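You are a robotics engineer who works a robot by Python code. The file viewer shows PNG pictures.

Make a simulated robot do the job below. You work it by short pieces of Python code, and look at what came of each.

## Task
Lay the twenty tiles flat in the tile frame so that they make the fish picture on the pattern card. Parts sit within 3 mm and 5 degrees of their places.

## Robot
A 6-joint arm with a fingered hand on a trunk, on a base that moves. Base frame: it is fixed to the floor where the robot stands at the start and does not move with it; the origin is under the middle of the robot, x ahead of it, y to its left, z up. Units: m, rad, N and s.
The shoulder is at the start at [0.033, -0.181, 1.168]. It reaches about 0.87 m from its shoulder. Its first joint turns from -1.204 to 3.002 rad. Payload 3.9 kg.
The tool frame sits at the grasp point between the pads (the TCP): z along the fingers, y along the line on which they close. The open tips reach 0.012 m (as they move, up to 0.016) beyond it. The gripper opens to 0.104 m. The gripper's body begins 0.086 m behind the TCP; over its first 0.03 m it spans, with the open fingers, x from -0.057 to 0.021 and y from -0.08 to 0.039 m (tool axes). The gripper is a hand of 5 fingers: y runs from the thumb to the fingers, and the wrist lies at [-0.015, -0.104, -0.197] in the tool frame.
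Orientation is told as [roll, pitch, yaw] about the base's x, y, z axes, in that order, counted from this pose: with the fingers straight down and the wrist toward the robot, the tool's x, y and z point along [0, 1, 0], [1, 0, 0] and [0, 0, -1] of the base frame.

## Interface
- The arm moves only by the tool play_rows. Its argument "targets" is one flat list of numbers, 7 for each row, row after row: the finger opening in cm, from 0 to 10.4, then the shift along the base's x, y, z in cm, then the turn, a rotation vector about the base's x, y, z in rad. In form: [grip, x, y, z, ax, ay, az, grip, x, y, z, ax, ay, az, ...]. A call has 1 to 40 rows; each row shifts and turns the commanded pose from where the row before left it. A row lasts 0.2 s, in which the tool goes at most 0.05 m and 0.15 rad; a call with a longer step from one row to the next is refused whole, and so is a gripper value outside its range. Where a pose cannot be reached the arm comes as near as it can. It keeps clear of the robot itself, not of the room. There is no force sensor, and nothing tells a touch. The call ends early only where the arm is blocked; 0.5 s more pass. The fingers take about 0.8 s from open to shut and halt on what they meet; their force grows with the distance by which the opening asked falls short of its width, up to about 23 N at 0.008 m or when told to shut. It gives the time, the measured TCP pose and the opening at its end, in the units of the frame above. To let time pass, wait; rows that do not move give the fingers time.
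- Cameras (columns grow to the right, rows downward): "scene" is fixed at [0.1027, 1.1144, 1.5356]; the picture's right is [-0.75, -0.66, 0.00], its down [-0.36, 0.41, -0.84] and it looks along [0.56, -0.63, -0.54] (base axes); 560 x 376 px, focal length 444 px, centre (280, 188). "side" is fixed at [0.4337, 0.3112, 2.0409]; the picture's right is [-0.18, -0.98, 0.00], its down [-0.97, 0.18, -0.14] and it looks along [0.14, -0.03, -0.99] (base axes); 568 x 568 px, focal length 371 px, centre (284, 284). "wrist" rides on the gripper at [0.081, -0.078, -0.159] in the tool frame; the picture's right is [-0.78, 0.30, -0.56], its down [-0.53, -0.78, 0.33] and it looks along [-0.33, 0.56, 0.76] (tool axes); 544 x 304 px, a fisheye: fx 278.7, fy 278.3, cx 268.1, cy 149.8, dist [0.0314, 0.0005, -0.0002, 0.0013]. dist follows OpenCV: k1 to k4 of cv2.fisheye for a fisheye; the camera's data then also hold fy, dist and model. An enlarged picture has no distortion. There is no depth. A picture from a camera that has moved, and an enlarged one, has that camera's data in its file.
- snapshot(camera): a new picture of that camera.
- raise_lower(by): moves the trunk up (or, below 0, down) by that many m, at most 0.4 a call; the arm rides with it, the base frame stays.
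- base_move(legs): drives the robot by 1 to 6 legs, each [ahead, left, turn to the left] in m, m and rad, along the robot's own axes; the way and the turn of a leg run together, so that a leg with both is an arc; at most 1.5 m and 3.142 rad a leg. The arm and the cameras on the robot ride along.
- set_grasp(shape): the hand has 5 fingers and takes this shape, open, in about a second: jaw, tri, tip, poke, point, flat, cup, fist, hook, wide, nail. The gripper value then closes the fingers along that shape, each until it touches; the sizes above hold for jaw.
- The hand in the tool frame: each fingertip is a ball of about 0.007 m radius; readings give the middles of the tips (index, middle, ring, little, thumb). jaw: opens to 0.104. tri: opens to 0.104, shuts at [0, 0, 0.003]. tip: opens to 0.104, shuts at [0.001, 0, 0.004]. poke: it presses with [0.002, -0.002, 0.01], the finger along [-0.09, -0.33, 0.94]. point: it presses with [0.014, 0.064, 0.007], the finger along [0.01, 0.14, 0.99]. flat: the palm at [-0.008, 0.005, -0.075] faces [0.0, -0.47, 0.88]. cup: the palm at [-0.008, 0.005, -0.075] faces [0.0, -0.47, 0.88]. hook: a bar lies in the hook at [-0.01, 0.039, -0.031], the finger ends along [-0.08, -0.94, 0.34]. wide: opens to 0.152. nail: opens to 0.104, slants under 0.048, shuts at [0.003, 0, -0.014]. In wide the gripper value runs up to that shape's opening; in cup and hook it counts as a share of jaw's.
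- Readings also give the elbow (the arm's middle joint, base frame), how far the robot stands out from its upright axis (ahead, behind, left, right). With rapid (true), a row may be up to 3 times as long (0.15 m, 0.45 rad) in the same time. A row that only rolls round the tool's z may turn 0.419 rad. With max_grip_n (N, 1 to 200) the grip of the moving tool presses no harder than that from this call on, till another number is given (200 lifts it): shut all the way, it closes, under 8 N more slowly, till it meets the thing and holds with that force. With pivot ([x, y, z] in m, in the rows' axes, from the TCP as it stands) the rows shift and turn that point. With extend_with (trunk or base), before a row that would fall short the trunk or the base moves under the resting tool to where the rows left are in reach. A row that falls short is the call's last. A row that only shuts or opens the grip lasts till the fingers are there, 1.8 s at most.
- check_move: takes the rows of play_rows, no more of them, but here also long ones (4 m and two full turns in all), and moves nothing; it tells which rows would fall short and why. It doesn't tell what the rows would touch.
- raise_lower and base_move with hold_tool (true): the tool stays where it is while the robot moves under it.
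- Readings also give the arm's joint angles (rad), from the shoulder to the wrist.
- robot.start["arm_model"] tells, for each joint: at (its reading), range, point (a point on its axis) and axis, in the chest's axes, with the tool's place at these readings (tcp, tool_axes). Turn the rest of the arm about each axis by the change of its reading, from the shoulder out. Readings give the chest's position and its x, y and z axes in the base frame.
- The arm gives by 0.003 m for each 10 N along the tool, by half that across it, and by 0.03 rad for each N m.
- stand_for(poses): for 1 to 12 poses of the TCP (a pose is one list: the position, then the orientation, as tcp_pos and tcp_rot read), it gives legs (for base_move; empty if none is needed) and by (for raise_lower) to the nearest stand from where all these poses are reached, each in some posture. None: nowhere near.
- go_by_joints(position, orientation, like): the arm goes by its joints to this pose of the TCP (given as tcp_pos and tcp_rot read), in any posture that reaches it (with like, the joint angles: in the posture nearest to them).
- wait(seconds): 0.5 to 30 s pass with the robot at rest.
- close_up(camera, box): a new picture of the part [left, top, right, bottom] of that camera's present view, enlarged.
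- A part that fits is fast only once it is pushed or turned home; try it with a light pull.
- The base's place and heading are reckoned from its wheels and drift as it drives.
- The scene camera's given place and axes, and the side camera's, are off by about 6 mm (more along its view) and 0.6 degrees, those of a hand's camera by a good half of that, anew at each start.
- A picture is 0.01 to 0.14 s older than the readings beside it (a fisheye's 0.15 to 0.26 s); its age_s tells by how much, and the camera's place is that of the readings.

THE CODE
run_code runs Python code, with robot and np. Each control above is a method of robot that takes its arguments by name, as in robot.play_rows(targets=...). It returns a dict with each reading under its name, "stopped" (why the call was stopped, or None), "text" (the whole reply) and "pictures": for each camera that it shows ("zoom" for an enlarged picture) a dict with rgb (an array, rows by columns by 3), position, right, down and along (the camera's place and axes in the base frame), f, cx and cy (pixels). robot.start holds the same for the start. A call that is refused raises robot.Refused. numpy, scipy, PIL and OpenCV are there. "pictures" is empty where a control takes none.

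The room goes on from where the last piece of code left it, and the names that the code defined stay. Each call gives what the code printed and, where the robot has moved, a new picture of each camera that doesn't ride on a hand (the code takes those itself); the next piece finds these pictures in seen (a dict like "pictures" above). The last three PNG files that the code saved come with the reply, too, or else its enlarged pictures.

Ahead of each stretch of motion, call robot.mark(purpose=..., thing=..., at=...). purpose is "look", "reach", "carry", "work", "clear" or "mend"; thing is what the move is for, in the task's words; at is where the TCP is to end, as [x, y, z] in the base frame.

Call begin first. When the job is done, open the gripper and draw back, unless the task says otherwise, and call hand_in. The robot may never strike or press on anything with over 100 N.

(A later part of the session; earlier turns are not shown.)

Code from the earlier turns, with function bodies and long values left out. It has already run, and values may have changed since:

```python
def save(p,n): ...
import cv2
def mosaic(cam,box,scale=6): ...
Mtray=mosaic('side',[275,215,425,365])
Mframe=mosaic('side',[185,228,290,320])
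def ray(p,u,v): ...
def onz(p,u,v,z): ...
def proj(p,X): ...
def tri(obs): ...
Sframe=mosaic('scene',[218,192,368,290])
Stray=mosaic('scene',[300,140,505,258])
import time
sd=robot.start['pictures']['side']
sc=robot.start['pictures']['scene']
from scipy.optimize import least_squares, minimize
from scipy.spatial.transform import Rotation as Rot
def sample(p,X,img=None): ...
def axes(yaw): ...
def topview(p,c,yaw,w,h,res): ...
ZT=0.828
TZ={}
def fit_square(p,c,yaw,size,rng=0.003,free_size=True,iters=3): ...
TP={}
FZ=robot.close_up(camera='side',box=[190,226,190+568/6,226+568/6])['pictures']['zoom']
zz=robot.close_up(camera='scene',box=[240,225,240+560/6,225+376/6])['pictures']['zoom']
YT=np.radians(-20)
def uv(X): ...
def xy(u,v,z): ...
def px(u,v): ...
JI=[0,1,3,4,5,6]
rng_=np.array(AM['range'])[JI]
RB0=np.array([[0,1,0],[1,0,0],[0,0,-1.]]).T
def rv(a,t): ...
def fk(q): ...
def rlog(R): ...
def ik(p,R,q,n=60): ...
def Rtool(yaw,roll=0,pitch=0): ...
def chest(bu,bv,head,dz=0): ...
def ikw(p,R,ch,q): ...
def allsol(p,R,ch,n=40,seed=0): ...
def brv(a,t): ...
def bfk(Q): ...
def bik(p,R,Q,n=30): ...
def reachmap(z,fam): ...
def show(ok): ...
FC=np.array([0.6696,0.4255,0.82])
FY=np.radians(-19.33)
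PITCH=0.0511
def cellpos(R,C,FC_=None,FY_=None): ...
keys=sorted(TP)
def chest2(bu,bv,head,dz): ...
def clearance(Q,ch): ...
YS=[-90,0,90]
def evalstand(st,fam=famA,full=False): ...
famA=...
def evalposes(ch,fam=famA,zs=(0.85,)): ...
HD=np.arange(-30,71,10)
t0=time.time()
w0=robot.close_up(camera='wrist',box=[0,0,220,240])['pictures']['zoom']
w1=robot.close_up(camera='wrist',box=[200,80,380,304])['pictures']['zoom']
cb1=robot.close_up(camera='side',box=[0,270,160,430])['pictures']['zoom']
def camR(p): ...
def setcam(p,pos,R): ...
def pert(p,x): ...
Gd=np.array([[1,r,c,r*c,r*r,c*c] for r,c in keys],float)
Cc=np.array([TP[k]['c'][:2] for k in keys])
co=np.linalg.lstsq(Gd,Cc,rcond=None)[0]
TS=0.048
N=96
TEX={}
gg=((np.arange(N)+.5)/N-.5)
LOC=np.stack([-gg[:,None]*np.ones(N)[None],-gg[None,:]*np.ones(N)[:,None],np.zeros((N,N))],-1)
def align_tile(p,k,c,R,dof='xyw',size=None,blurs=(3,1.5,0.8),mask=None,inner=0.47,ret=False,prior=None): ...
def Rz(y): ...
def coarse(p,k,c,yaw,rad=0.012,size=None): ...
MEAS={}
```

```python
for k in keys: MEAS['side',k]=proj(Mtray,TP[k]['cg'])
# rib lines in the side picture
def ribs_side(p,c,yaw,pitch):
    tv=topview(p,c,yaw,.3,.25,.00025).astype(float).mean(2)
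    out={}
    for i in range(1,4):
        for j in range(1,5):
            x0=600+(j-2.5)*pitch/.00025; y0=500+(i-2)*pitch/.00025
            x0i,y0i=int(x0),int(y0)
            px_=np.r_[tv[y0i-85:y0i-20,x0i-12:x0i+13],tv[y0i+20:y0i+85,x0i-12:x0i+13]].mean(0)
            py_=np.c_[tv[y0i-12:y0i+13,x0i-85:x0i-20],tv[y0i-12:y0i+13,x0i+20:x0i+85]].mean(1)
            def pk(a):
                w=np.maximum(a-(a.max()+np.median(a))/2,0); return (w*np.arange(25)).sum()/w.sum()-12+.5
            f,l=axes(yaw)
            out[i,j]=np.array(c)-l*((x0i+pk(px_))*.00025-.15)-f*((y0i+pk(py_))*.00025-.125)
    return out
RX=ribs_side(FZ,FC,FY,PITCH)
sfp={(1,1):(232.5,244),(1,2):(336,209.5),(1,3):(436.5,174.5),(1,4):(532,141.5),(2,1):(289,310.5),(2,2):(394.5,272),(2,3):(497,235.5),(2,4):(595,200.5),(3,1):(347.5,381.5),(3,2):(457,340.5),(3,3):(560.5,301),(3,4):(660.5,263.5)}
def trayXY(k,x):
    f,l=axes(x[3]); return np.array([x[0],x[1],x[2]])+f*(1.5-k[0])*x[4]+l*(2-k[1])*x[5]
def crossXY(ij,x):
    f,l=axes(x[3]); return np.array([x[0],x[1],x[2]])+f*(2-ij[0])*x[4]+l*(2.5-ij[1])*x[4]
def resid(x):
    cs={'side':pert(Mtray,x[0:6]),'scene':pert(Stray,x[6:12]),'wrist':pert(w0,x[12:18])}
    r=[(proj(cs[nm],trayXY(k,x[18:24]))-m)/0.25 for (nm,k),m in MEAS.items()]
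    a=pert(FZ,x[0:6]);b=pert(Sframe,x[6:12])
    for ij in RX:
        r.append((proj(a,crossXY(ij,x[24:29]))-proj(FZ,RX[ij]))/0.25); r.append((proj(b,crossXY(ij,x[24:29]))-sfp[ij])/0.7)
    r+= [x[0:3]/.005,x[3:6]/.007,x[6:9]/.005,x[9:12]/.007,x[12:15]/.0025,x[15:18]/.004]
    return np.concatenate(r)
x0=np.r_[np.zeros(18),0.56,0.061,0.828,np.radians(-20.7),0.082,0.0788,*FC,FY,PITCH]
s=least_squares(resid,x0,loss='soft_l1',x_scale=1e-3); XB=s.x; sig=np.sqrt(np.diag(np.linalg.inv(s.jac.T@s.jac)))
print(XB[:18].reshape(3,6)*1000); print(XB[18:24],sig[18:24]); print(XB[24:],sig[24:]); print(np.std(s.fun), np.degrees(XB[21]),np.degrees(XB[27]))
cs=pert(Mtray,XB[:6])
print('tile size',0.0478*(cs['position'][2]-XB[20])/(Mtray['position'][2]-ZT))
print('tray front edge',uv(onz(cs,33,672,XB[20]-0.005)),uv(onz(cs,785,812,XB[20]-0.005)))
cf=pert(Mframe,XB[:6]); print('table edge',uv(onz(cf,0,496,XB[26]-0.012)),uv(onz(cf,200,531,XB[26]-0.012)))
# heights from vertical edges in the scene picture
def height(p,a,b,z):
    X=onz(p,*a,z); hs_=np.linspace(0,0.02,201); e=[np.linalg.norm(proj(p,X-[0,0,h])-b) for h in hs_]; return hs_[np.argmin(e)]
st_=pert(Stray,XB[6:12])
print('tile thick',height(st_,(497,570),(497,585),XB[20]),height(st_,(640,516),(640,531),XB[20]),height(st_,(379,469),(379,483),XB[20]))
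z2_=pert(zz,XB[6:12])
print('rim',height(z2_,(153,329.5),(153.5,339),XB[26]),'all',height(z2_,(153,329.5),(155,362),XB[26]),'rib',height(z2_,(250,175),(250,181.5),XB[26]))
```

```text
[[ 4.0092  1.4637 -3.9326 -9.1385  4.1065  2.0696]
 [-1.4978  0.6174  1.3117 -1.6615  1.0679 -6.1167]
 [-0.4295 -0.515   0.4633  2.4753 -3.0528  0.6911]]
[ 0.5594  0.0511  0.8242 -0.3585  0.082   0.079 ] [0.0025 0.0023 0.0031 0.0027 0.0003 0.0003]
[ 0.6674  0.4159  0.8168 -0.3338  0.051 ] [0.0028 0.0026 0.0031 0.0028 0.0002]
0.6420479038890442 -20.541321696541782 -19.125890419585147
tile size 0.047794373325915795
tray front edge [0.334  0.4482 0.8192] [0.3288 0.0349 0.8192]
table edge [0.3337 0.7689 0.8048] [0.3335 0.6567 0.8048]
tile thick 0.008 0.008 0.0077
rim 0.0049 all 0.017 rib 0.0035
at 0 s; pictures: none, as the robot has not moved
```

```python
for k in keys:
    TP[k]['c']=trayXY(k,XB[18:24]); TP[k]['dyaw']=TP[k]['yaw']-np.arctan2(-co[1,1]-2*co[3,1]-3*co[4,1],-co[1,0]-2*co[3,0]-3*co[4,0]); TP[k]['yaw']=XB[21]+TP[k]['dyaw']
print(np.round([np.degrees(TP[k]['dyaw']) for k in keys],1))
FC=XB[24:27].copy();FY=XB[27];PITCH=XB[28]
robot.mark(purpose='reach',thing='tiles on the tray',at=[0.442,-0.250,1.256])
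def info(r):
    print({k:v for k,v in r.items() if k not in ('pictures','text','arm_model')})
r=robot.set_grasp(shape='tri'); info(r)
r=robot.raise_lower(by=0.17); info(r)
```

```text
[ 1.6 -2.2 -2.9  2.8 -0.9  1.2  0.5  1.1  0.6  2.3  0.9  2.4 -2.4 -1.5  0.2 -0.5  0.9 -2.6 -2.3  0.2]
{'stopped': None, 'time': 0.9, 'tcp_pos': [0.4418, -0.2503, 1.086], 'tcp_rot': [0.003, 0.003, 0.003], 'grip_width': 0.1021, 'shape': 'tri', 'fingertips': [[0.0076, 0.0579, 0.0032], [-0.0085, 0.0589, 0.0042], [-0.0243, -0.0087, -0.0499], [-0.036, -0.0096, -0.0545], [-0.0004, -0.0585, 0.0025]], 'joint angles': [0.021, 2.52, 0.0, 2.435, 1.354, -0.468, 1.374], 'elbow': [0.0819, -0.3732, 1.4333], 'trunk travel left (down, up)': [-0.275, 0.182], 'robot x, y, heading': [-0.0013, 0.0004, -0.003], 'stands out': [0.518, 0.284, 0.284, 0.454], 'chest position': [-0.0046, -0.0047, 1.1691], 'chest axes': [[0.996, 0.0003, -0.0889], [0.0, 1.0, 0.0029], [0.0889, -0.0029, 0.996]]}
{'stopped': None, 'time': 3.5, 'tcp_pos': [0.4419, -0.2521, 1.2541], 'tcp_rot': [0.001, -0.002, -0.002], 'grip_width': 0.1021, 'shape': 'tri', 'fingertips': [[0.0076, 0.0579, 0.0032], [-0.0085, 0.0589, 0.0042], [-0.0252, -0.007, -0.0548], [-0.0363, -0.0073, -0.0619], [-0.0003, -0.0597, 0.0028]], 'joint angles': [-0.148, 2.571, 0.0, 2.368, 1.306, -0.403, 1.426], 'elbow': [0.0786, -0.3618, 1.612], 'trunk travel left (down, up)': [-0.445, 0.012], 'robot x, y, heading': [-0.0013, 0.0004, -0.003], 'stands out': [0.517, 0.284, 0.284, 0.44], 'chest position': [-0.0302, -0.0049, 1.3417], 'chest axes': [[1.0, 0.0, -0.0012], [0.0, 1.0, 0.0033], [0.0012, -0.0033, 1.0]]}
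at 4 s; pictures: scene, side
```

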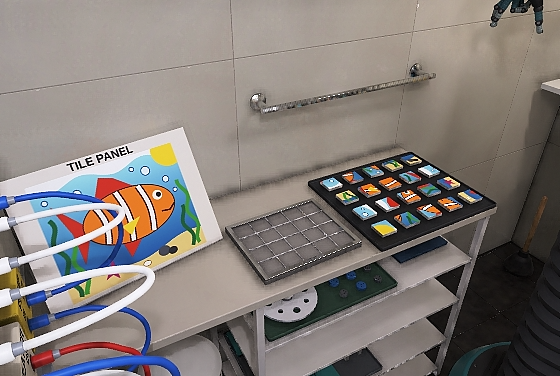

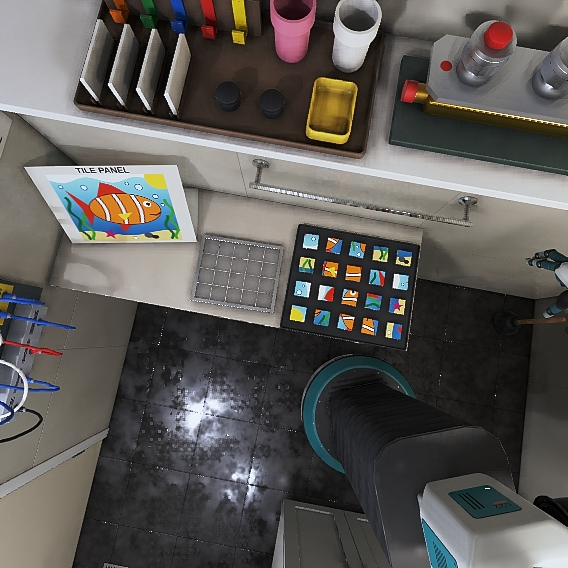

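```python
CPB=np.array([-0.0289,-0.0054,1.3417]); CRB=rv([1,0,0],0.0033)@rv([0,1,0],0.0012)
def chest2(bu,bv,head,dz=0):
    R=rv([0,0,1],YT+head); return xy(bu,bv,dz)+R@CPB, R@CRB
def evalposes(ch,fam=famA,zs=(0.832,0.865)):
    G=[]
    for k in keys:
        for y in YS: G.append([*TP[k]['c'][:2],0.85,TP[k]['yaw']+np.radians(y)])
    for k in keys:
        for y in YS: G.append([*cellpos(*TP[k]['cell'])[:2],0.85,FY+np.radians(y)])
    G=np.array(G); out=None
    for z in zs:
        G[:,2]=z
        p=(G[:,:3]-ch[0])@ch[1]; R=ch[1].T@(brv([0,0,1],G[:,3])@RB0)
        sc_=np.full(len(G),-9.);QQ=np.zeros((len(G),6))
        for s in fam:
            i=np.where(sc_<1)[0]
            Q,E=bik(p[i],R[i],np.tile(s,(len(i),1)).astype(float),25)
            d,sv=clearance(Q,ch)
            m=np.minimum.reduce([np.minimum(Q-rng_[:,0],rng_[:,1]-Q).min(1)/0.08,d/0.012,sv/0.025])
            m[(E>1e-4)|(Q[:,1]>1.5)|(np.sign(Q[:,4])!=np.sign(s[4]))]=-9
            b=m>sc_[i]; sc_[i[b]]=m[b]; QQ[i[b]]=Q[b]
        out=sc_ if out is None else np.minimum(out,sc_)
    return out[:60].reshape(20,3),out[60:].reshape(20,3),QQ
t0=time.time();EV={}
for dz in (0,-0.05):
  for bv in np.arange(0.3,0.76,0.05):
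    for h in range(-20,61,10):
        EV[(round(bv,2),h,dz)]=evalposes(chest2(0.02,bv,np.radians(h),dz))
print(time.time()-t0)
OPT={k:[(i,j) for i in range(3) for j in range(3) if (YS[j]-YS[i])%360==90*TP[k]['q']] for k in keys}
def same(st,th=0.8):
    a,b,_=EV[st]; return [k for n,k in enumerate(keys) if any(min(a[n,i],b[n,j])>th for i,j in OPT[k])]
for st in sorted(EV,key=lambda s:-len(same(s)))[:14]: print(st,len(same(st)),[k for k in keys if k not in same(st)])
for n,k in enumerate(keys):
    best=max(((min(EV[st][0][n,i],EV[st][1][n,j]),st,YS[i],YS[j]) for st in EV for i,j in OPT[k]))
    print(k,TP[k]['cell'],TP[k]['q'],'best same',np.round(best[0],1),best[1:],[(YS[i],YS[j],round(max(EV[s][0][n,i] for s in EV),1),round(max(EV[s][1][n,j] for s in EV),1)) for i,j in OPT[k]])
```

```text
44.820892095565796
(np.float64(0.65), 20, 0) 10 [(0, 0), (0, 1), (0, 2), (0, 4), (1, 3), (1, 4), (2, 3), (2, 4), (3, 2), (3, 4)]
(np.float64(0.75), 10, 0) 10 [(0, 0), (0, 1), (0, 2), (0, 3), (0, 4), (1, 3), (1, 4), (2, 3), (2, 4), (3, 3)]
(np.float64(0.75), 20, 0) 10 [(0, 0), (0, 2), (0, 3), (0, 4), (1, 4), (2, 2), (2, 3), (2, 4), (3, 3), (3, 4)]
(np.float64(0.4), 40, 0) 9 [(0, 0), (0, 1), (0, 2), (0, 3), (0, 4), (1, 0), (2, 3), (2, 4), (3, 2), (3, 3), (3, 4)]
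(np.float64(0.55), 30, 0) 9 [(0, 0), (0, 1), (0, 2), (0, 4), (1, 4), (2, 2), (2, 3), (2, 4), (3, 2), (3, 3), (3, 4)]
(np.float64(0.65), 30, 0) 9 [(0, 0), (0, 2), (0, 4), (2, 1), (2, 3), (2, 4), (3, 0), (3, 1), (3, 2), (3, 3), (3, 4)]
(np.float64(0.7), 20, 0) 9 [(0, 0), (0, 1), (0, 2), (0, 3), (0, 4), (1, 3), (1, 4), (2, 3), (2, 4), (3, 3), (3, 4)]
(np.float64(0.7), 10, -0.05) 9 [(0, 0), (0, 1), (0, 2), (0, 3), (0, 4), (1, 3), (1, 4), (2, 3), (2, 4), (3, 2), (3, 4)]
(np.float64(0.75), 10, -0.05) 9 [(0, 0), (0, 1), (0, 2), (0, 3), (0, 4), (1, 3), (1, 4), (2, 2), (2, 3), (2, 4), (3, 3)]
(np.float64(0.5), 30, 0) 8 [(0, 0), (0, 1), (0, 2), (0, 3), (0, 4), (1, 0), (1, 4), (2, 3), (2, 4), (3, 2), (3, 3), (3, 4)]
(np.float64(0.6), 20, 0) 8 [(0, 0), (0, 1), (0, 2), (0, 4), (1, 0), (1, 3), (1, 4), (2, 3), (2, 4), (3, 2), (3, 3), (3, 4)]
(np.float64(0.65), 10, 0) 8 [(0, 0), (0, 1), (0, 2), (0, 3), (0, 4), (1, 0), (1, 3), (1, 4), (2, 3), (2, 4), (3, 2), (3, 4)]
(np.float64(0.7), 10, 0) 8 [(0, 0), (0, 1), (0, 2), (0, 3), (0, 4), (1, 3), (1, 4), (2, 3), (2, 4), (3, 2), (3, 3), (3, 4)]
(np.float64(0.75), 0, 0) 8 [(0, 0), (0, 1), (0, 2), (0, 3), (0, 4), (1, 3), (1, 4), (2, 1), (2, 3), (2, 4), (3, 2), (3, 3)]
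(0, 0) (0, 1) 2 best same 0.5 ((np.float64(0.65), 50, -0.05), -90, 90) [(-90, 90, np.float64(0.5), np.float64(4.6)), (90, -90, np.float64(-1.3), np.float64(2.9))]
(0, 1) (2, 1) 3 best same 1.5 ((np.float64(0.75), 20, 0), 0, -90) [(0, -90, np.float64(5.5), np.float64(1.5)), (90, 0, np.float64(-0.7), np.float64(4.7))]
(0, 2) (1, 4) 2 best same 0.4 ((np.float64(0.45), 20, 0), -90, 90) [(-90, 90, np.float64(0.4), np.float64(5.3)), (90, -90, np.float64(-0.5), np.float64(3.6))]
(0, 3) (3, 4) 0 best same 2.1 ((np.float64(0.65), 20, -0.05), 0, 0) [(-90, -90, np.float64(0.4), np.float64(3.0)), (0, 0, np.float64(5.5), np.float64(4.6)), (90, 90, np.float64(-1.3), np.float64(4.7))]
(0, 4) (3, 3) 0 best same 1.2 ((np.float64(0.6), 30, 0), 0, 0) [(-90, -90, np.float64(0.5), np.float64(2.0)), (0, 0, np.float64(5.4), np.float64(4.4)), (90, 90, np.float64(-0.5), np.float64(4.7))]
(1, 0) (3, 0) 2 best same 2.6 ((np.float64(0.75), 20, 0), -90, 90) [(-90, 90, np.float64(2.6), np.float64(5.0)), (90, -90, np.float64(5.1), np.float64(0.9))]
(1, 1) (2, 2) 1 best same 4.3 ((np.float64(0.6), 20, 0), 0, 90) [(-90, 0, np.float64(2.5), np.float64(4.7)), (0, 90, np.float64(5.5), np.float64(5.3))]
(1, 2) (1, 2) 1 best same 3.9 ((np.float64(0.55), 20, 0), 0, 90) [(-90, 0, np.float64(2.7), np.float64(5.2)), (0, 90, np.float64(5.5), np.float64(5.5))]
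(1, 3) (1, 0) 0 best same 2.0 ((np.float64(0.5), 30, 0), 90, 90) [(-90, -90, np.float64(2.7), np.float64(1.4)), (0, 0, np.float64(5.5), np.float64(5.2)), (90, 90, np.float64(4.2), np.float64(5.5))]
(1, 4) (0, 0) 3 best same 1.4 ((np.float64(0.45), 40, 0), 90, 0) [(0, -90, np.float64(5.5), np.float64(2.1)), (90, 0, np.float64(3.5), np.float64(5.4))]
(2, 0) (0, 3) 1 best same 4.4 ((np.float64(0.35), 50, 0), 0, 90) [(-90, 0, np.float64(4.9), np.float64(5.4)), (0, 90, np.float64(5.4), np.float64(4.5))]
(2, 1) (0, 2) 3 best same 2.6 ((np.float64(0.3), 50, 0), 90, 0) [(0, -90, np.float64(5.5), np.float64(2.9)), (90, 0, np.float64(4.7), np.float64(5.4))]
(2, 2) (1, 3) 3 best same 2.3 ((np.float64(0.6), 20, 0), 90, 0) [(0, -90, np.float64(5.5), np.float64(3.0)), (90, 0, np.float64(4.7), np.float64(5.2))]
(2, 3) (2, 0) 3 best same 0.1 ((np.float64(0.75), 20, 0), 0, -90) [(0, -90, np.float64(5.5), np.float64(0.9)), (90, 0, np.float64(4.7), np.float64(4.7))]
(2, 4) (3, 1) 3 best same -9.0 ((np.float64(0.75), 60, 0), 90, 0) [(0, -90, np.float64(5.4), np.float64(1.0)), (90, 0, np.float64(4.4), np.float64(4.0))]
(3, 0) (0, 4) 2 best same 2.7 ((np.float64(0.65), 10, 0), -90, 90) [(-90, 90, np.float64(3.9), np.float64(4.4)), (90, -90, np.float64(4.1), np.float64(1.8))]
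(3, 1) (2, 4) 0 best same 3.4 ((np.float64(0.45), 20, 0), 90, 90) [(-90, -90, np.float64(5.3), np.float64(3.2)), (0, 0, np.float64(5.2), np.float64(5.1)), (90, 90, np.float64(4.1), np.float64(5.1))]
(3, 2) (1, 1) 3 best same 1.5 ((np.float64(0.75), 10, 0), 90, 0) [(0, -90, np.float64(5.3), np.float64(2.2)), (90, 0, np.float64(4.1), np.float64(5.2))]
(3, 3) (2, 3) 3 best same 1.4 ((np.float64(0.7), 10, -0.05), 90, 0) [(0, -90, np.float64(5.2), np.float64(2.4)), (90, 0, np.float64(4.2), np.float64(4.8))]
(3, 4) (3, 2) 1 best same 2.2 ((np.float64(0.75), 10, 0), -90, 0) [(-90, 0, np.float64(5.4), np.float64(4.2)), (0, 90, np.float64(5.2), np.float64(5.1))]
at 4 s; pictures: none, as the robot has not moved
```

```python
def evalposes(ch,fam=famA):
    G=[]
    for k in keys:
        for y in YS: G.append([*TP[k]['c'][:2],0.85,TP[k]['yaw']+np.radians(y)])
    for k in keys:
        for y in YS: G.append([*cellpos(*TP[k]['cell'])[:2],0.85,FY+np.radians(y)])
    G=np.array(G)
    G[:,2]=0.83
    p=(G[:,:3]-ch[0])@ch[1]; R=ch[1].T@(brv([0,0,1],G[:,3])@RB0)
    sc_=np.full(len(G),-9.);QQ=np.zeros((len(G),6))
    def marg(Q,E,s):
        d,sv=clearance(Q,ch)
        m=np.minimum.reduce([np.minimum(Q-rng_[:,0],rng_[:,1]-Q).min(1)/0.08,d/0.006,sv/0.025])
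        m[(E>1e-4)|(Q[:,1]>1.5)|(np.sign(Q[:,4])!=np.sign(s[4]))]=-9
        return m
    for s in fam:
        i=np.where(sc_<1)[0]
        Q,E=bik(p[i],R[i],np.tile(s,(len(i),1)).astype(float),25); m=marg(Q,E,s)
        g=m>0
        if g.any():
            Q2,E2=bik(p[i][g]+np.array([0,0,0.022])@ch[1],R[i][g],Q[g],10); m[g]=np.minimum(m[g],marg(Q2,E2,s))
        b=m>sc_[i]; sc_[i[b]]=m[b]; QQ[i[b]]=Q[b]
    return sc_[:60].reshape(20,3),sc_[60:].reshape(20,3),QQ
t0=time.time();EV={}
for bv in np.arange(0.30,0.73,0.035):
    for h in range(-15,61,5):
        EV[(float(round(bv,3)),h)]=evalposes(chest2(0.02,bv,np.radians(h)))
print(time.time()-t0)
def plan(th,done=(),start=None,W=3000):
    sts=list(EV); idx={k:n for n,k in enumerate(keys)}
    sm={s:sum(1<<n for n,k in enumerate(keys) if any(min(EV[s][0][n,i],EV[s][1][n,j])>th for i,j in OPT[k])) for s in sts}
    pk={s:[sum(1<<n for n,k in enumerate(keys) if len(OPT[k])>o and EV[s][0][n,OPT[k][o][0]]>th) for o in range(3)] for s in sts}
    pl={s:[sum(1<<n for n,k in enumerate(keys) if len(OPT[k])>o and EV[s][1][n,OPT[k][o][1]]>th) for o in range(3)] for s in sts}
    rar=[1+1/(0.3+sum(sm[s]>>n&1 for s in sts))**.5 for n in range(20)]
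    d0=sum(1<<idx[k] for k in done); val={}
    def V(m):
        if m not in val: val[m]=sum(rar[n] for n in range(20) if m>>n&1)
        return val[m]
    beam=[(d0|sm[s],0,[(s,None)]) for s in (sts if start is None else [start])]
    for step in range(10):
        fin=[b for b in beam if b[0]==(1<<20)-1]
        if fin: return sorted(fin,key=lambda b:b[1])[:4],sm
        nx={}
        for m,c,pa in beam:
            s=pa[-1][0]
            for t in sts:
                if t==s: continue
                m2=m|sm[t]; c2=c+abs(t[0]-s[0])/0.3+abs(t[1]-s[1])/40
                car=((pk[s][0]&pl[t][0])|(pk[s][1]&pl[t][1])|(pk[s][2]&pl[t][2]))&~m2
                ns=[n for n in range(20) if car>>n&1]; ns=sorted(ns,key=lambda n:-rar[n])[:2] or [None]
                for n in ns:
                    m3=m2 if n is None else m2|1<<n
                    if m3!=m and ((m3,t) not in nx or nx[m3,t][1]>c2): nx[m3,t]=(m3,c2,pa+[(t,None if n is None else keys[n])])
        beam=sorted(nx.values(),key=lambda b:-V(b[0])+0.15*b[1])[:W]
    return beam[:2],sm
for th in (1.0,1.5):
    ps,sm=plan(th,W=500)
    for b in ps[:3]: print(th,bin(b[0]).count('1'),round(b[1],1),b[2])
print(time.time()-t0)
```

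```text
24.578307390213013
26.321914672851562
at 4 s; pictures: none, as the robot has not moved
```

```python
for n,k in enumerate(keys):
    best=max(((min(EV[st][0][n,i],EV[st][1][n,j]),st,YS[i],YS[j]) for st in EV for i,j in OPT[k]))
    print(k,TP[k]['cell'],'best same %.1f'%best[0],best[1:],[(YS[i],YS[j],'%.1f'%max(EV[s][0][n,i] for s in EV),'%.1f'%max(EV[s][1][n,j] for s in EV)) for i,j in OPT[k]])
for k in [(0,0),(0,2)]:
    n=keys.index(k); print(k,[(s,'%.1f'%EV[s][0][n,0],'%.1f'%EV[s][1][n,2]) for s in EV if EV[s][0][n,0]>0.3])
```

```text
(0, 0) (0, 1) best same 1.6 ((0.72, 15), -90, 90) [(-90, 90, '1.6', '4.7'), (90, -90, '-0.0', '2.8')]
(0, 1) (2, 1) best same 1.7 ((0.72, 25), 0, -90) [(0, -90, '5.3', '1.7'), (90, 0, '-0.1', '4.8')]
(0, 2) (1, 4) best same 0.9 ((0.37, 30), -90, 90) [(-90, 90, '0.9', '5.3'), (90, -90, '-0.2', '3.6')]
(0, 3) (3, 4) best same 2.2 ((0.58, 25), 0, 0) [(-90, -90, '2.3', '2.8'), (0, 0, '5.3', '4.7'), (90, 90, '-0.6', '4.8')]
(0, 4) (3, 3) best same 1.0 ((0.58, 35), 0, 0) [(-90, -90, '1.6', '2.3'), (0, 0, '5.1', '4.5'), (90, 90, '-1.3', '4.9')]
(1, 0) (3, 0) best same 3.8 ((0.72, 20), -90, 90) [(-90, 90, '4.3', '5.1'), (90, -90, '4.8', '0.7')]
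(1, 1) (2, 2) best same 4.5 ((0.545, 25), 0, 90) [(-90, 0, '4.2', '4.7'), (0, 90, '5.4', '5.4')]
(1, 2) (1, 2) best same 4.0 ((0.545, 20), 0, 90) [(-90, 0, '4.3', '5.3'), (0, 90, '5.4', '5.3')]
(1, 3) (1, 0) best same 2.2 ((0.475, 30), 90, 90) [(-90, -90, '4.3', '1.7'), (0, 0, '5.4', '5.2'), (90, 90, '3.9', '5.3')]
(1, 4) (0, 0) best same 1.4 ((0.44, 40), 90, 0) [(0, -90, '5.4', '2.5'), (90, 0, '3.2', '5.3')]
(2, 0) (0, 3) best same 4.5 ((0.405, 45), 0, 90) [(-90, 0, '4.6', '5.3'), (0, 90, '5.4', '4.6')]
(2, 1) (0, 2) best same 2.9 ((0.3, 50), 90, 0) [(0, -90, '5.4', '3.3'), (90, 0, '5.1', '5.3')]
(2, 2) (1, 3) best same 2.4 ((0.615, 20), 90, 0) [(0, -90, '5.4', '3.2'), (90, 0, '5.1', '5.3')]
(2, 3) (2, 0) best same 0.2 ((0.615, 35), 90, 0) [(0, -90, '5.5', '1.1'), (90, 0, '4.8', '4.7')]
(2, 4) (3, 1) best same 0.7 ((0.72, 25), 0, -90) [(0, -90, '5.4', '1.2'), (90, 0, '4.3', '4.3')]
(3, 0) (0, 4) best same 3.2 ((0.685, 10), 90, -90) [(-90, 90, '4.4', '4.6'), (90, -90, '4.4', '4.0')]
(3, 1) (2, 4) best same 3.9 ((0.72, 0), 0, 0) [(-90, -90, '5.4', '3.1'), (0, 0, '5.1', '5.0'), (90, 90, '4.4', '5.2')]
(3, 2) (1, 1) best same 1.9 ((0.72, 15), 90, 0) [(0, -90, '5.1', '2.0'), (90, 0, '4.4', '5.3')]
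(3, 3) (2, 3) best same 1.9 ((0.65, 15), 90, 0) [(0, -90, '5.1', '2.6'), (90, 0, '4.4', '4.9')]
(3, 4) (3, 2) best same 2.3 ((0.685, 0), 0, 90) [(-90, 0, '5.4', '4.3'), (0, 90, '5.0', '5.1')]
(0, 0) [((0.3, 50), '1.3', '1.0'), ((0.3, 55), '1.6', '2.2'), ((0.3, 60), '1.0', '2.9'), ((0.335, 45), '1.6', '1.7'), ((0.335, 50), '1.6', '2.6'), ((0.335, 55), '1.2', '3.2'), ((0.335, 60), '0.5', '3.6'), ((0.37, 40), '1.6', '2.1'), ((0.37, 45), '1.6', '2.8'), ((0.37, 50), '1.5', '3.4'), ((0.37, 55), '0.8', '3.8'), ((0.405, 35), '1.6', '2.3'), ((0.405, 40), '1.6', '3.0'), ((0.405, 45), '1.6', '3.6'), ((0.405, 50), '1.2', '3.9'), ((0.405, 55), '0.6', '4.2'), ((0.44, 30), '1.6', '2.4'), ((0.44, 35), '1.6', '3.1'), ((0.44, 40), '1.6', '3.7'), ((0.44, 45), '1.6', '4.0'), ((0.44, 50), '1.1', '4.3'), ((0.44, 55), '0.5', '4.4'), ((0.44, 60), '0.3', '4.4'), ((0.475, 25), '1.5', '2.5'), ((0.475, 30), '1.6', '3.2'), ((0.475, 35), '1.6', '3.7'), ((0.475, 40), '1.6', '4.1'), ((0.475, 45), '1.6', '4.4'), ((0.475, 50), '1.0', '4.5'), ((0.475, 55), '0.7', '4.5'), ((0.475, 60), '0.8', '4.3'), ((0.51, 20), '1.2', '2.5'), ((0.51, 25), '1.6', '3.1'), ((0.51, 30), '1.6', '3.7'), ((0.51, 35), '1.6', '4.1'), ((0.51, 40), '1.6', '4.4'), ((0.51, 45), '1.6', '4.6'), ((0.51, 50), '1.1', '4.6'), ((0.51, 55), '1.0', '4.5'), ((0.51, 60), '1.6', '4.1'), ((0.545, 20), '1.6', '3.1'), ((0.545, 25), '1.6', '3.6'), ((0.545, 30), '1.6', '4.0'), ((0.545, 35), '1.6', '4.4'), ((0.545, 40), '1.6', '4.6'), ((0.545, 45), '1.6', '4.7'), ((0.545, 50), '1.5', '4.6'), ((0.545, 55), '1.6', '4.3'), ((0.545, 60), '1.6', '3.7'), ((0.58, 15), '1.2', '2.9'), ((0.58, 20), '1.6', '3.5'), ((0.58, 25), '1.6', '3.9'), ((0.58, 30), '1.6', '4.3'), ((0.58, 35), '1.6', '4.5'), ((0.58, 40), '1.6', '4.6'), ((0.58, 45), '1.6', '4.6'), ((0.58, 50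), '1.6', '4.4'), ((0.58, 55), '1.6', '3.9'), ((0.58, 60), '1.6', '3.1'), ((0.615, 15), '1.6', '3.2'), ((0.615, 20), '1.6', '3.7'), ((0.615, 25), '1.6', '4.1'), ((0.615, 30), '1.6', '4.4'), ((0.615, 35), '1.6', '4.6'), ((0.615, 40), '1.6', '4.6'), ((0.615, 45), '1.6', '4.4'), ((0.615, 50), '1.6', '4.0'), ((0.615, 55), '1.6', '3.3'), ((0.615, 60), '1.2', '2.3'), ((0.65, 15), '1.6', '3.5'), ((0.65, 20), '1.6', '3.9'), ((0.65, 25), '1.6', '4.2'), ((0.65, 30), '1.6', '4.4'), ((0.65, 35), '1.6', '4.5'), ((0.65, 40), '1.6', '4.4'), ((0.65, 45), '1.6', '4.1'), ((0.65, 50), '1.6', '3.5'), ((0.65, 55), '1.6', '2.6'), ((0.685, 15), '1.6', '3.6'), ((0.685, 20), '1.6', '4.0'), ((0.685, 25), '1.6', '4.2'), ((0.685, 30), '1.6', '4.4'), ((0.685, 35), '1.6', '4.4'), ((0.685, 40), '1.6', '4.2'), ((0.685, 45), '1.6', '3.6'), ((0.685, 50), '1.6', '2.9'), ((0.685, 55), '1.2', '1.6'), ((0.72, 15), '1.6', '3.6'), ((0.72, 20), '1.6', '4.0'), ((0.72, 25), '1.6', '4.2'), ((0.72, 30), '1.6', '4.3'), ((0.72, 35), '1.6', '4.2'), ((0.72, 40), '1.6', '3.8'), ((0.72, 45), '1.6', '3.1'), ((0.72, 50), '1.6', '2.1'), ((0.72, 55), '0.5', '-9.0')]
(0, 2) [((0.3, 30), '0.9', '2.8'), ((0.3, 35), '0.9', '3.9'), ((0.3, 40), '0.9', '4.9'), ((0.3, 45), '0.9', '5.1'), ((0.3, 50), '0.7', '5.2'), ((0.335, 25), '0.9', '2.5'), ((0.335, 30), '0.9', '3.6'), ((0.335, 35), '0.9', '4.7'), ((0.335, 40), '0.9', '5.2'), ((0.335, 45), '0.9', '5.2'), ((0.335, 50), '0.7', '5.1'), ((0.335, 55), '0.5', '4.8'), ((0.335, 60), '0.8', '4.3'), ((0.37, 20), '0.9', '2.2'), ((0.37, 25), '0.9', '3.3'), ((0.37, 30), '0.9', '4.4'), ((0.37, 35), '0.9', '5.2'), ((0.37, 40), '0.9', '5.3'), ((0.37, 45), '0.9', '5.2'), ((0.37, 50), '0.9', '4.8'), ((0.37, 55), '0.9', '4.4'), ((0.37, 60), '0.9', '3.9'), ((0.405, 20), '0.9', '3.0'), ((0.405, 25), '0.9',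 '4.2'), ((0.405, 30), '0.9', '5.1'), ((0.405, 35), '0.9', '5.3'), ((0.405, 40), '0.9', '5.2'), ((0.405, 45), '0.9', '4.9'), ((0.405, 50), '0.9', '4.4'), ((0.405, 55), '0.9', '4.0'), ((0.405, 60), '0.9', '3.4'), ((0.44, 15), '0.8', '2.8'), ((0.44, 20), '0.9', '3.9'), ((0.44, 25), '0.9', '5.1'), ((0.44, 30), '0.9', '5.3'), ((0.44, 35), '0.9', '5.3'), ((0.44, 40), '0.9', '4.9'), ((0.44, 45), '0.9', '4.5'), ((0.44, 50), '0.9', '4.0'), ((0.44, 55), '0.9', '3.5'), ((0.44, 60), '0.9', '2.6'), ((0.475, 15), '0.9', '3.7'), ((0.475, 20), '0.9', '4.9'), ((0.475, 25), '0.9', '5.2'), ((0.475, 30), '0.9', '5.3'), ((0.475, 35), '0.9', '5.1'), ((0.475, 40), '0.9', '4.6'), ((0.475, 45), '0.9', '4.1'), ((0.475, 50), '0.9', '3.5'), ((0.475, 55), '0.9', '2.8'), ((0.475, 60), '0.9', '1.3'), ((0.51, 15), '0.9', '4.7'), ((0.51, 20), '0.9', '5.0'), ((0.51, 25), '0.9', '5.2'), ((0.51, 30), '0.9', '5.2'), ((0.51, 35), '0.9', '4.7'), ((0.51, 40), '0.9', '4.2'), ((0.51, 45), '0.9', '3.6'), ((0.51, 50), '0.9', '2.9'), ((0.51, 55), '0.9', '1.8'), ((0.545, 15), '0.9', '4.8'), ((0.545, 20), '0.9', '5.0'), ((0.545, 25), '0.9', '5.1'), ((0.545, 30), '0.9', '4.9'), ((0.545, 35), '0.9', '4.4'), ((0.545, 40), '0.9', '3.8'), ((0.545, 45), '0.9', '3.1'), ((0.545, 50), '0.9', '2.1'), ((0.545, 55), '0.9', '-9.0'), ((0.58, 15), '0.9', '4.7'), ((0.58, 20), '0.9', '4.9'), ((0.58, 25), '0.9', '4.9'), ((0.58, 30), '0.9', '4.5'), ((0.58, 35), '0.9', '4.0'), ((0.58, 40), '0.9', '3.3'), ((0.58, 45), '0.9', '2.4'), ((0.58, 50), '0.9', '0.5'), ((0.58, 55), '0.6', '-9.0'), ((0.615, 20), '0.9', '4.7'), ((0.615, 25), '0.9', '4.6'), ((0.615, 30), '0.9', '4.1'), ((0.615, 35), '0.9', '3.5'), ((0.615, 40), '0.9', '2.7'), ((0.615, 45), '0.9', '1.3'), ((0.615, 50), '0.9', '-9.0'), ((0.65, 20), '0.9', '4.4'), ((0.65, 25), '0.9',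 '4.2'), ((0.65, 30), '0.9', '3.7'), ((0.65, 35), '0.9', '3.0'), ((0.65, 40), '0.9', '2.0'), ((0.65, 45), '0.9', '-9.0'), ((0.65, 50), '0.9', '-9.0'), ((0.685, 25), '0.9', '3.8'), ((0.685, 30), '0.9', '3.3'), ((0.685, 35), '0.9', '2.5'), ((0.685, 40), '0.9', '1.3'), ((0.685, 45), '0.9', '-9.0'), ((0.685, 50), '0.9', '-9.0'), ((0.685, 55), '0.3', '-9.0'), ((0.72, 30), '0.9', '2.9'), ((0.72, 35), '0.9', '2.1'), ((0.72, 40), '0.9', '0.9'), ((0.72, 45), '0.9', '-9.0'), ((0.72, 50), '0.9', '-9.0'), ((0.72, 55), '0.9', '-9.0')]
at 4 s; pictures: none, as the robot has not moved
```

```python
for s in EV:
    for k,t in (((0,0),1.55),((0,2),0.85)):
        n=keys.index(k)
        if EV[s][0][n,0]>t: EV[s][0][n,0]=2.0
for th in (1.0,1.3,1.6):
    ps,sm=plan(th,W=600)
    for b in ps[:3]: print(th,bin(b[0]).count('1'),round(b[1],1),b[2])
    if ps:
        d=set()
        for s,c in ps[0][2]:
            if c: d.add(c)
            new=[k for n,k in enumerate(keys) if sm[s]>>n&1 and k not in d]; d|=set(new)
            print('   ',s,'carried',c,'here',[(k,TP[k]['cell'],[(YS[i],YS[j],round(float(min(EV[s][0][keys.index(k),i],EV[s][1][keys.index(k),j])),1)) for i,j in OPT[k] if min(EV[s][0][keys.index(k),i],EV[s][1][keys.index(k),j])>th]) for k in new])
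```

```text
1.0 20 2.3 [((0.615, 20), None), ((0.58, 45), (2, 3)), ((0.65, 30), (0, 4)), ((0.72, 15), None), ((0.72, 30), (2, 4))]
1.0 20 2.6 [((0.615, 20), None), ((0.58, 45), (2, 3)), ((0.72, 15), (0, 4)), ((0.72, 30), (2, 4)), ((0.65, 30), None)]
1.0 20 3.0 [((0.44, 40), None), ((0.72, 15), (0, 4)), ((0.72, 30), (2, 4)), ((0.615, 20), None), ((0.72, 25), (2, 3))]
    (0.615, 20) carried None here [((0, 0), (0, 1), [(-90, 90, 2.0)]), ((0, 2), (1, 4), [(-90, 90, 2.0)]), ((0, 3), (3, 4), [(0, 0, 2.1)]), ((1, 0), (3, 0), [(-90, 90, 1.1)]), ((1, 1), (2, 2), [(0, 90, 4.4)]), ((1, 2), (1, 2), [(-90, 0, 1.3), (0, 90, 3.1)]), ((2, 0), (0, 3), [(-90, 0, 2.0), (0, 90, 3.9)]), ((2, 1), (0, 2), [(0, -90, 1.6), (90, 0, 2.3)]), ((2, 2), (1, 3), [(0, -90, 1.3), (90, 0, 2.4)]), ((3, 0), (0, 4), [(-90, 90, 1.7), (90, -90, 2.6)]), ((3, 1), (2, 4), [(-90, -90, 1.7), (0, 0, 1.7), (90, 90, 1.5)]), ((3, 3), (2, 3), [(90, 0, 1.5)])]
    (0.58, 45) carried (2, 3) here []
    (0.65, 30) carried (0, 4) here [((0, 1), (2, 1), [(0, -90, 1.2)]), ((1, 3), (1, 0), [(-90, -90, 1.4)]), ((1, 4), (0, 0), [(0, -90, 1.2)])]
    (0.72, 15) carried None here [((3, 2), (1, 1), [(90, 0, 1.9)]), ((3, 4), (3, 2), [(-90, 0, 1.9)])]
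    (0.72, 30) carried (2, 4) here []
1.3 20 4.0 [((0.51, 25), None), ((0.72, 25), (2, 4)), ((0.615, 20), None), ((0.65, 40), (2, 3)), ((0.44, 40), None), ((0.72, 15), (0, 4))]
1.3 20 4.3 [((0.44, 45), None), ((0.72, 15), (0, 4)), ((0.615, 20), None), ((0.685, 35), (2, 3)), ((0.51, 35), None), ((0.72, 25), (2, 4))]
1.3 20 4.4 [((0.44, 45), None), ((0.72, 15), (0, 4)), ((0.51, 25), None), ((0.72, 25), (2, 4)), ((0.615, 20), None), ((0.72, 30), (2, 3))]
    (0.51, 25) carried None here [((0, 0), (0, 1), [(-90, 90, 2.0)]), ((0, 2), (1, 4), [(-90, 90, 2.0)]), ((1, 1), (2, 2), [(0, 90, 3.3)]), ((1, 2), (1, 2), [(0, 90, 3.9)]), ((1, 3), (1, 0), [(90, 90, 1.7)]), ((2, 0), (0, 3), [(-90, 0, 1.5), (0, 90, 4.1)]), ((3, 0), (0, 4), [(-90, 90, 1.6), (90, -90, 2.5)]), ((3, 1), (2, 4), [(90, 90, 2.1)])]
    (0.72, 25) carried (2, 4) here [((0, 1), (2, 1), [(0, -90, 1.7)]), ((1, 0), (3, 0), [(-90, 90, 3.2)]), ((2, 1), (0, 2), [(90, 0, 1.9)])]
    (0.615, 20) carried None here [((0, 3), (3, 4), [(0, 0, 2.1)]), ((2, 2), (1, 3), [(0, -90, 1.3), (90, 0, 2.4)]), ((3, 3), (2, 3), [(90, 0, 1.5)])]
    (0.65, 40) carried (2, 3) here []
    (0.44, 40) carried None here [((1, 4), (0, 0), [(90, 0, 1.4)])]
    (0.72, 15) carried (0, 4) here [((3, 2), (1, 1), [(90, 0, 1.9)]), ((3, 4), (3, 2), [(-90, 0, 1.9)])]
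at 4 s; pictures: none, as the robot has not moved
```

```python
def getq(r): return np.array(r['joint angles'])[JI]
def getch(r):
    R=np.array(r['chest axes']).T; U,_,Vt=np.linalg.svd(R); return np.array(r['chest position']),U@Vt
ch=chest2(0.02,0.615,np.radians(20)); q0=getq(r)
for tgt in [(0.45,0.33,0.98),(0.42,0.33,1.0),(0.50,0.33,0.95)]:
    q1,e=ikw(xy(*tgt),Rtool(TP[1,1]['yaw']),ch,famA[0]); print(tgt,q1,e)
    for t in np.linspace(0,1,9):
        pp,RR,P,A=fk(q0+(q1-q0)*t); W=lambda X: np.round(uv(ch[0]+ch[1]@X),2)
        print('   tcp',W(pp),'wrist',W(P[4]),'elbow',W(P[2]),'z axis',np.round(RR[:,2],2))
```

```text
(0.45, 0.33, 0.98) [-0.696   1.1628  2.3927  0.4555 -0.972   1.0791] 0.14988017609505386
   tcp [0.52 0.53 1.26] wrist [0.43 0.48 1.45] elbow [0.22 0.3  1.61] z axis [ 0.01 -0.   -1.  ]
   tcp [0.52 0.52 1.22] wrist [0.43 0.46 1.42] elbow [0.25 0.26 1.57] z axis [-0.03  0.02 -1.  ]
   tcp [0.51 0.51 1.18] wrist [0.44 0.44 1.38] elbow [0.26 0.23 1.53] z axis [-0.06  0.05 -1.  ]
   tcp [0.51 0.49 1.14] wrist [0.44 0.43 1.34] elbow [0.27 0.2  1.47] z axis [-0.07  0.08 -0.99]
   tcp [0.49 0.48 1.1 ] wrist [0.43 0.41 1.3 ] elbow [0.26 0.17 1.42] z axis [-0.09  0.11 -0.99]
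   tcp [0.48 0.47 1.06] wrist [0.41 0.4  1.26] elbow [0.25 0.15 1.36] z axis [-0.1   0.13 -0.99]
   tcp [0.46 0.46 1.02] wrist [0.4  0.39 1.22] elbow [0.22 0.14 1.31] z axis [-0.11  0.14 -0.98]
   tcp [0.43 0.44 0.98] wrist [0.37 0.38 1.19] elbow [0.18 0.14 1.26] z axis [-0.12  0.16 -0.98]
   tcp [0.4  0.43 0.95] wrist [0.34 0.37 1.16] elbow [0.14 0.14 1.22] z axis [-0.14  0.16 -0.98]
(0.42, 0.33, 1.0) [-0.7404  1.0795  2.5133  0.334  -1.0559  1.0888] 0.15763278585776497
   tcp [0.52 0.53 1.26] wrist [0.43 0.48 1.45] elbow [0.22 0.3  1.61] z axis [ 0.01 -0.   -1.  ]
   tcp [0.51 0.52 1.21] wrist [0.43 0.46 1.41] elbow [0.25 0.26 1.57] z axis [-0.04  0.02 -1.  ]
   tcp [0.5  0.51 1.17] wrist [0.43 0.45 1.37] elbow [0.26 0.22 1.52] z axis [-0.07  0.05 -1.  ]
   tcp [0.49 0.5  1.13] wrist [0.42 0.43 1.33] elbow [0.27 0.19 1.46] z axis [-0.09  0.07 -0.99]
   tcp [0.47 0.49 1.09] wrist [0.41 0.42 1.29] elbow [0.26 0.17 1.4 ] z axis [-0.1   0.1  -0.99]
   tcp [0.45 0.48 1.05] wrist [0.39 0.41 1.26] elbow [0.24 0.15 1.35] z axis [-0.1   0.12 -0.99]
   tcp [0.43 0.47 1.02] wrist [0.37 0.4  1.22] elbow [0.21 0.14 1.29] z axis [-0.1   0.14 -0.98]
   tcp [0.4  0.46 0.99] wrist [0.34 0.39 1.2 ] elbow [0.16 0.14 1.25] z axis [-0.1   0.15 -0.98]
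   tcp [0.37 0.45 0.97] wrist [0.31 0.39 1.17] elbow [0.11 0.14 1.21] z axis [-0.11  0.15 -0.98]
(0.5, 0.33, 0.95) [-0.7411  1.3855  2.1043  0.2455 -0.7895  1.4474] 0.007742935137667154
   tcp [0.52 0.53 1.26] wrist [0.43 0.48 1.45] elbow [0.22 0.3  1.61] z axis [ 0.01 -0.   -1.  ]
   tcp [0.53 0.52 1.23] wrist [0.44 0.46 1.42] elbow [0.25 0.27 1.58] z axis [ 0.01  0.02 -1.  ]
   tcp [0.55 0.51 1.2 ] wrist [0.45 0.44 1.39] elbow [0.26 0.24 1.54] z axis [ 0.01  0.05 -1.  ]
   tcp [0.56 0.49 1.16] wrist [0.46 0.42 1.36] elbow [0.27 0.21 1.49] z axis [ 0.02  0.06 -1.  ]
   tcp [0.56 0.46 1.12] wrist [0.46 0.4  1.32] elbow [0.27 0.19 1.45] z axis [ 0.03  0.07 -1.  ]
   tcp [0.56 0.44 1.08] wrist [0.46 0.38 1.27] elbow [0.27 0.17 1.4 ] z axis [ 0.03  0.07 -1.  ]
   tcp [0.55 0.41 1.04] wrist [0.45 0.36 1.23] elbow [0.25 0.15 1.36] z axis [ 0.03  0.06 -1.  ]
   tcp [0.53 0.37 0.99] wrist [0.43 0.34 1.19] elbow [0.22 0.14 1.31] z axis [ 0.02  0.03 -1.  ]
   tcp [0.5  0.34 0.95] wrist [0.4  0.32 1.14] elbow [0.19 0.13 1.28] z axis [-0.01  0.   -1.  ]
at 4 s; pictures: none, as the robot has not moved
```

```python
for tgt in [(0.52,0.40,0.92),(0.53,0.38,0.90),(0.548,0.327,0.87),(0.548,0.327,0.83)]:
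    q1,e=ikw(xy(*tgt),Rtool(TP[1,1]['yaw']),ch,[0,0.5,1.7,0.3,-1.2,0.5]); print(tgt,q1,e,clearance(q1[None],ch))
q1,e=ikw(xy(0.52,0.40,0.92),Rtool(TP[1,1]['yaw']),ch,[0,0.5,1.7,0.3,-1.2,0.5])
for t in np.linspace(0,1,7):
    pp,RR,P,A=fk(q0+(q1-q0)*t); W=lambda X: np.round(uv(ch[0]+ch[1]@X),2)
    print('   tcp',W(pp),'wrist',W(P[4]),'elbow',W(P[2]),'z axis',np.round(RR[:,2],2))
B=xy(0.02,0.615,0)
bx,by,bh=r['robot x, y, heading']
d=Rz(-bh)@(B-np.array([bx,by,0]))
robot.mark(purpose='reach',thing='tiles on the tray',at=[float(B[0]+0.442),float(B[1]-0.252),1.254])
r=robot.base_move(legs=[[float(d[0]),float(d[1]),0.0]]); info(r); print(B)
```

```text
(0.52, 0.4, 0.92) [-0.1809  0.5213  2.0344  0.1708 -1.2499  0.5981] 9.781503820203252e-07 (array([0.138]), array([0.0882]))
(0.53, 0.38, 0.9) [-0.1928  0.5682  1.948   0.2088 -1.1504  0.6046] 9.938119678260414e-07 (array([0.1366]), array([0.0957]))
(0.548, 0.327, 0.87) [-0.2149  0.6866  1.7776  0.3214 -0.9568  0.5996] 2.4214641856369565e-06 (array([0.137]), array([0.1031]))
(0.548, 0.327, 0.83) [-0.1777  0.5921  1.6521  0.2787 -0.876   0.5213] 6.714942813213487e-07 (array([0.1634]), array([0.119]))
   tcp [0.52 0.53 1.26] wrist [0.43 0.48 1.45] elbow [0.22 0.3  1.61] z axis [ 0.01 -0.   -1.  ]
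   tcp [0.55 0.5  1.25] wrist [0.45 0.43 1.43] elbow [0.24 0.22 1.54] z axis [ 0.1   0.01 -0.99]
   tcp [0.58 0.46 1.22] wrist [0.46 0.39 1.39] elbow [0.24 0.17 1.44] z axis [ 0.19  0.02 -0.98]
   tcp [0.6  0.42 1.16] wrist [0.46 0.36 1.33] elbow [0.23 0.14 1.33] z axis [ 0.24 -0.   -0.97]
   tcp [0.6  0.39 1.09] wrist [0.46 0.34 1.26] elbow [0.21 0.16 1.22] z axis [ 0.23 -0.03 -0.97]
   tcp [0.57 0.38 1.01] wrist [0.44 0.35 1.19] elbow [0.17 0.21 1.13] z axis [ 0.15 -0.03 -0.99]
   tcp [0.52 0.4  0.92] wrist [0.42 0.39 1.12] elbow [0.13 0.28 1.05] z axis [ 0. -0. -1.]
{'stopped': None, 'time': 7.5, 'tcp_pos': [0.6734, 0.322, 1.2547], 'tcp_rot': [0.001, -0.003, 0.005], 'grip_width': 0.1021, 'shape': 'tri', 'fingertips': [[0.0076, 0.0579, 0.0032], [-0.0085, 0.0589, 0.0042], [-0.0252, -0.007, -0.0548], [-0.0363, -0.0073, -0.0619], [-0.0003, -0.0597, 0.0028]], 'joint angles': [-0.147, 2.578, 0.0, 2.367, 1.319, -0.398, 1.415], 'elbow': [0.3131, 0.2129, 1.6151], 'trunk travel left (down, up)': [-0.445, 0.012], 'robot x, y, heading': [0.2302, 0.5728, 0.004], 'stands out': [0.517, 0.313, 0.292, 0.436], 'chest position': [0.202, 0.569, 1.3419], 'chest axes': [[1.0, 0.003, -0.0012], [-0.003, 1.0, 0.002], [0.0012, -0.002, 1.0]]}
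[0.2291 0.5711 0.    ]
at 7 s; pictures: scene, side
```

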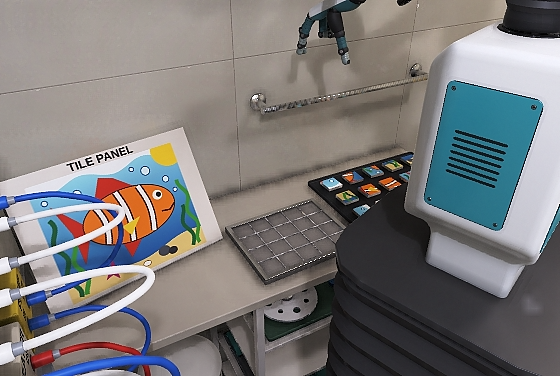

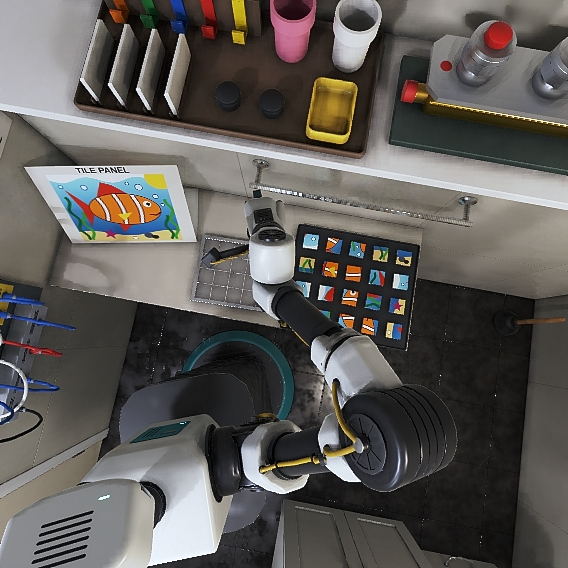

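```python
ch=getch(r); q0=getq(r)
def pathclear(q0,q1,ch):
    dm=1
    for t in np.linspace(0,1,30):
        pp,RR,P,A=fk(q0+(q1-q0)*t)
        for loc in ([0,0.074,0.0],[0,0.074,-0.04],[-0.01,0.05,-0.09]):
            X=uv(ch[0]+ch[1]@(pp+RR@np.array(loc))); dm=min(dm,np.hypot(X[0]-0.69,X[2]-1.074)-0.008)
    return dm
for tgt in [(0.46,0.42,0.91),(0.47,0.40,0.90),(0.48,0.42,0.92),(0.46,0.44,0.92)]:
    q1,e=ikw(xy(*tgt),Rtool(TP[1,1]['yaw']),ch,[0,0.5,1.7,0.3,-1.2,0.5]); print(tgt,q1,round(e,5),clearance(q1[None],ch),pathclear(q0,q1,ch))
def wshot():
    return robot.snapshot(camera='wrist')['pictures']['wrist']
def wzoom(box): return robot.close_up(camera='wrist',box=[float(b) for b in box])['pictures']['zoom']
w=wshot(); save(cv2.resize(w['rgb'],None,fx=2,fy=2,interpolation=cv2.INTER_CUBIC),'a.png')
```

```text
(0.46, 0.42, 0.91) [-0.348   0.4262  2.1776  0.0444 -1.2433  0.6187] 0.0 (array([0.1982]), array([0.0789])) 0.053042865837272336
(0.47, 0.4, 0.9) [-0.3718  0.5263  2.1237  0.0998 -1.1638  0.6812] 1e-05 (array([0.1919]), array([0.0796])) 0.044659565043298134
(0.48, 0.42, 0.92) [-0.2803  0.4488  2.1521  0.082  -1.2796  0.6094] 0.0 (array([0.1761]), array([0.0798])) 0.04438847409075772
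(0.46, 0.44, 0.92) [-0.2896  0.3179  2.1991 -0.0083 -1.3206  0.5367] 0.0 (array([0.1954]), array([0.0813])) 0.053205720659064336
at 7 s; pictures: a.png
```

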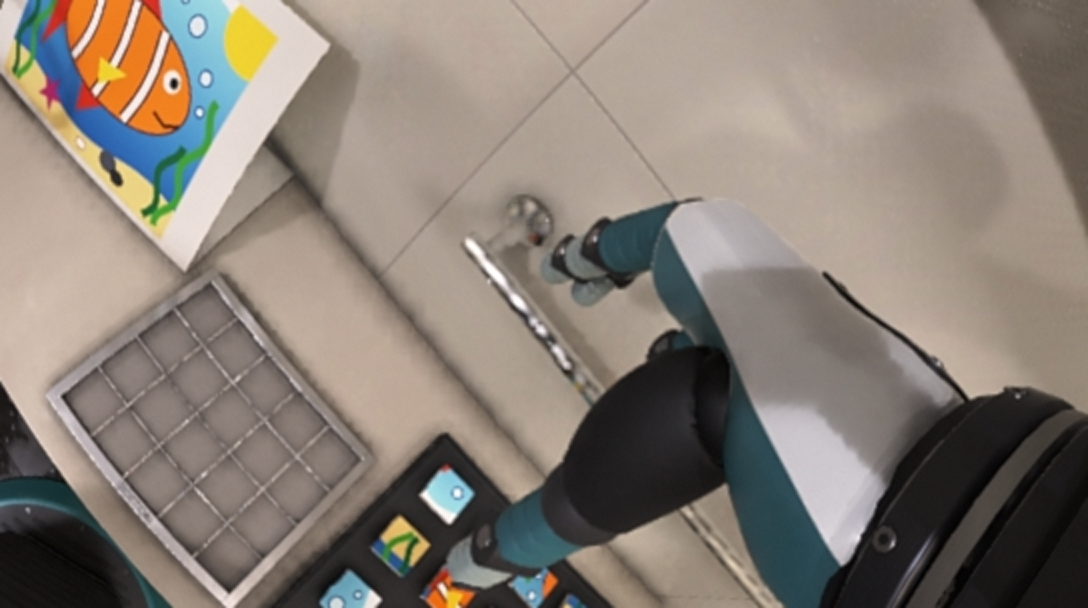

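```python
wA=wzoom([15,125,300,304]); wA['tcp']=r['tcp_pos']
wA2=wzoom([155,205,300,304])
for k in [(0,0),(1,0),(2,0)]:
    c,s=coarse(wA2,k,TP[k]['c'],TP[k]['yaw'],0.025); print(k,round(s,2),(c-TP[k]['c'])*1000)
tgt=xy(0.46,0.42,0.91)
q1,e=ikw(tgt,Rtool(TP[1,1]['yaw']),ch,[0,0.5,1.7,0.3,-1.2,0.5])
robot.mark(purpose='reach',thing='tile with the yellow fin',at=[float(v) for v in tgt])
r=robot.go_by_joints(position=[float(v) for v in tgt],orientation=[0,0,float(TP[1,1]['yaw'])],like=[float(v) for v in np.insert(q1,2,0)]); info(r); print(tgt,q1)
w=wshot(); save(cv2.resize(w['rgb'],None,fx=2,fy=2,interpolation=cv2.INTER_CUBIC),'a.png')
```

```text
(0, 0) 0.96 [1.2976 3.7837 0.    ]
(1, 0) 0.96 [1.323  3.7749 0.    ]
(2, 0) 0.79 [1.9504 2.4892 0.    ]
{'stopped': None, 'time': 13.4, 'tcp_pos': [0.5759, 0.2369, 0.9111], 'tcp_rot': [0.003, -0.003, -0.347], 'grip_width': 0.1021, 'shape': 'tri', 'fingertips': [[0.0076, 0.0579, 0.0032], [-0.0085, 0.0589, 0.0042], [-0.0252, -0.007, -0.0548], [-0.0363, -0.0073, -0.0619], [-0.0003, -0.0597, 0.0028]], 'joint angles': [-0.342, 0.412, 0.0, 2.187, 0.037, -1.257, 0.607], 'elbow': [0.1708, 0.2553, 1.0481], 'trunk travel left (down, up)': [-0.445, 0.012], 'robot x, y, heading': [0.2301, 0.5727, 0.004], 'stands out': [0.415, 0.313, 0.291, 0.402], 'chest position': [0.2002, 0.5681, 1.3419], 'chest axes': [[1.0, 0.003, -0.0002], [-0.003, 1.0, 0.0028], [0.0002, -0.0028, 1.0]]}
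[0.5759 0.2373 0.91  ] [-0.348   0.4262  2.1776  0.0444 -1.2433  0.6187]
at 13 s; pictures: scene, side, a.png
```

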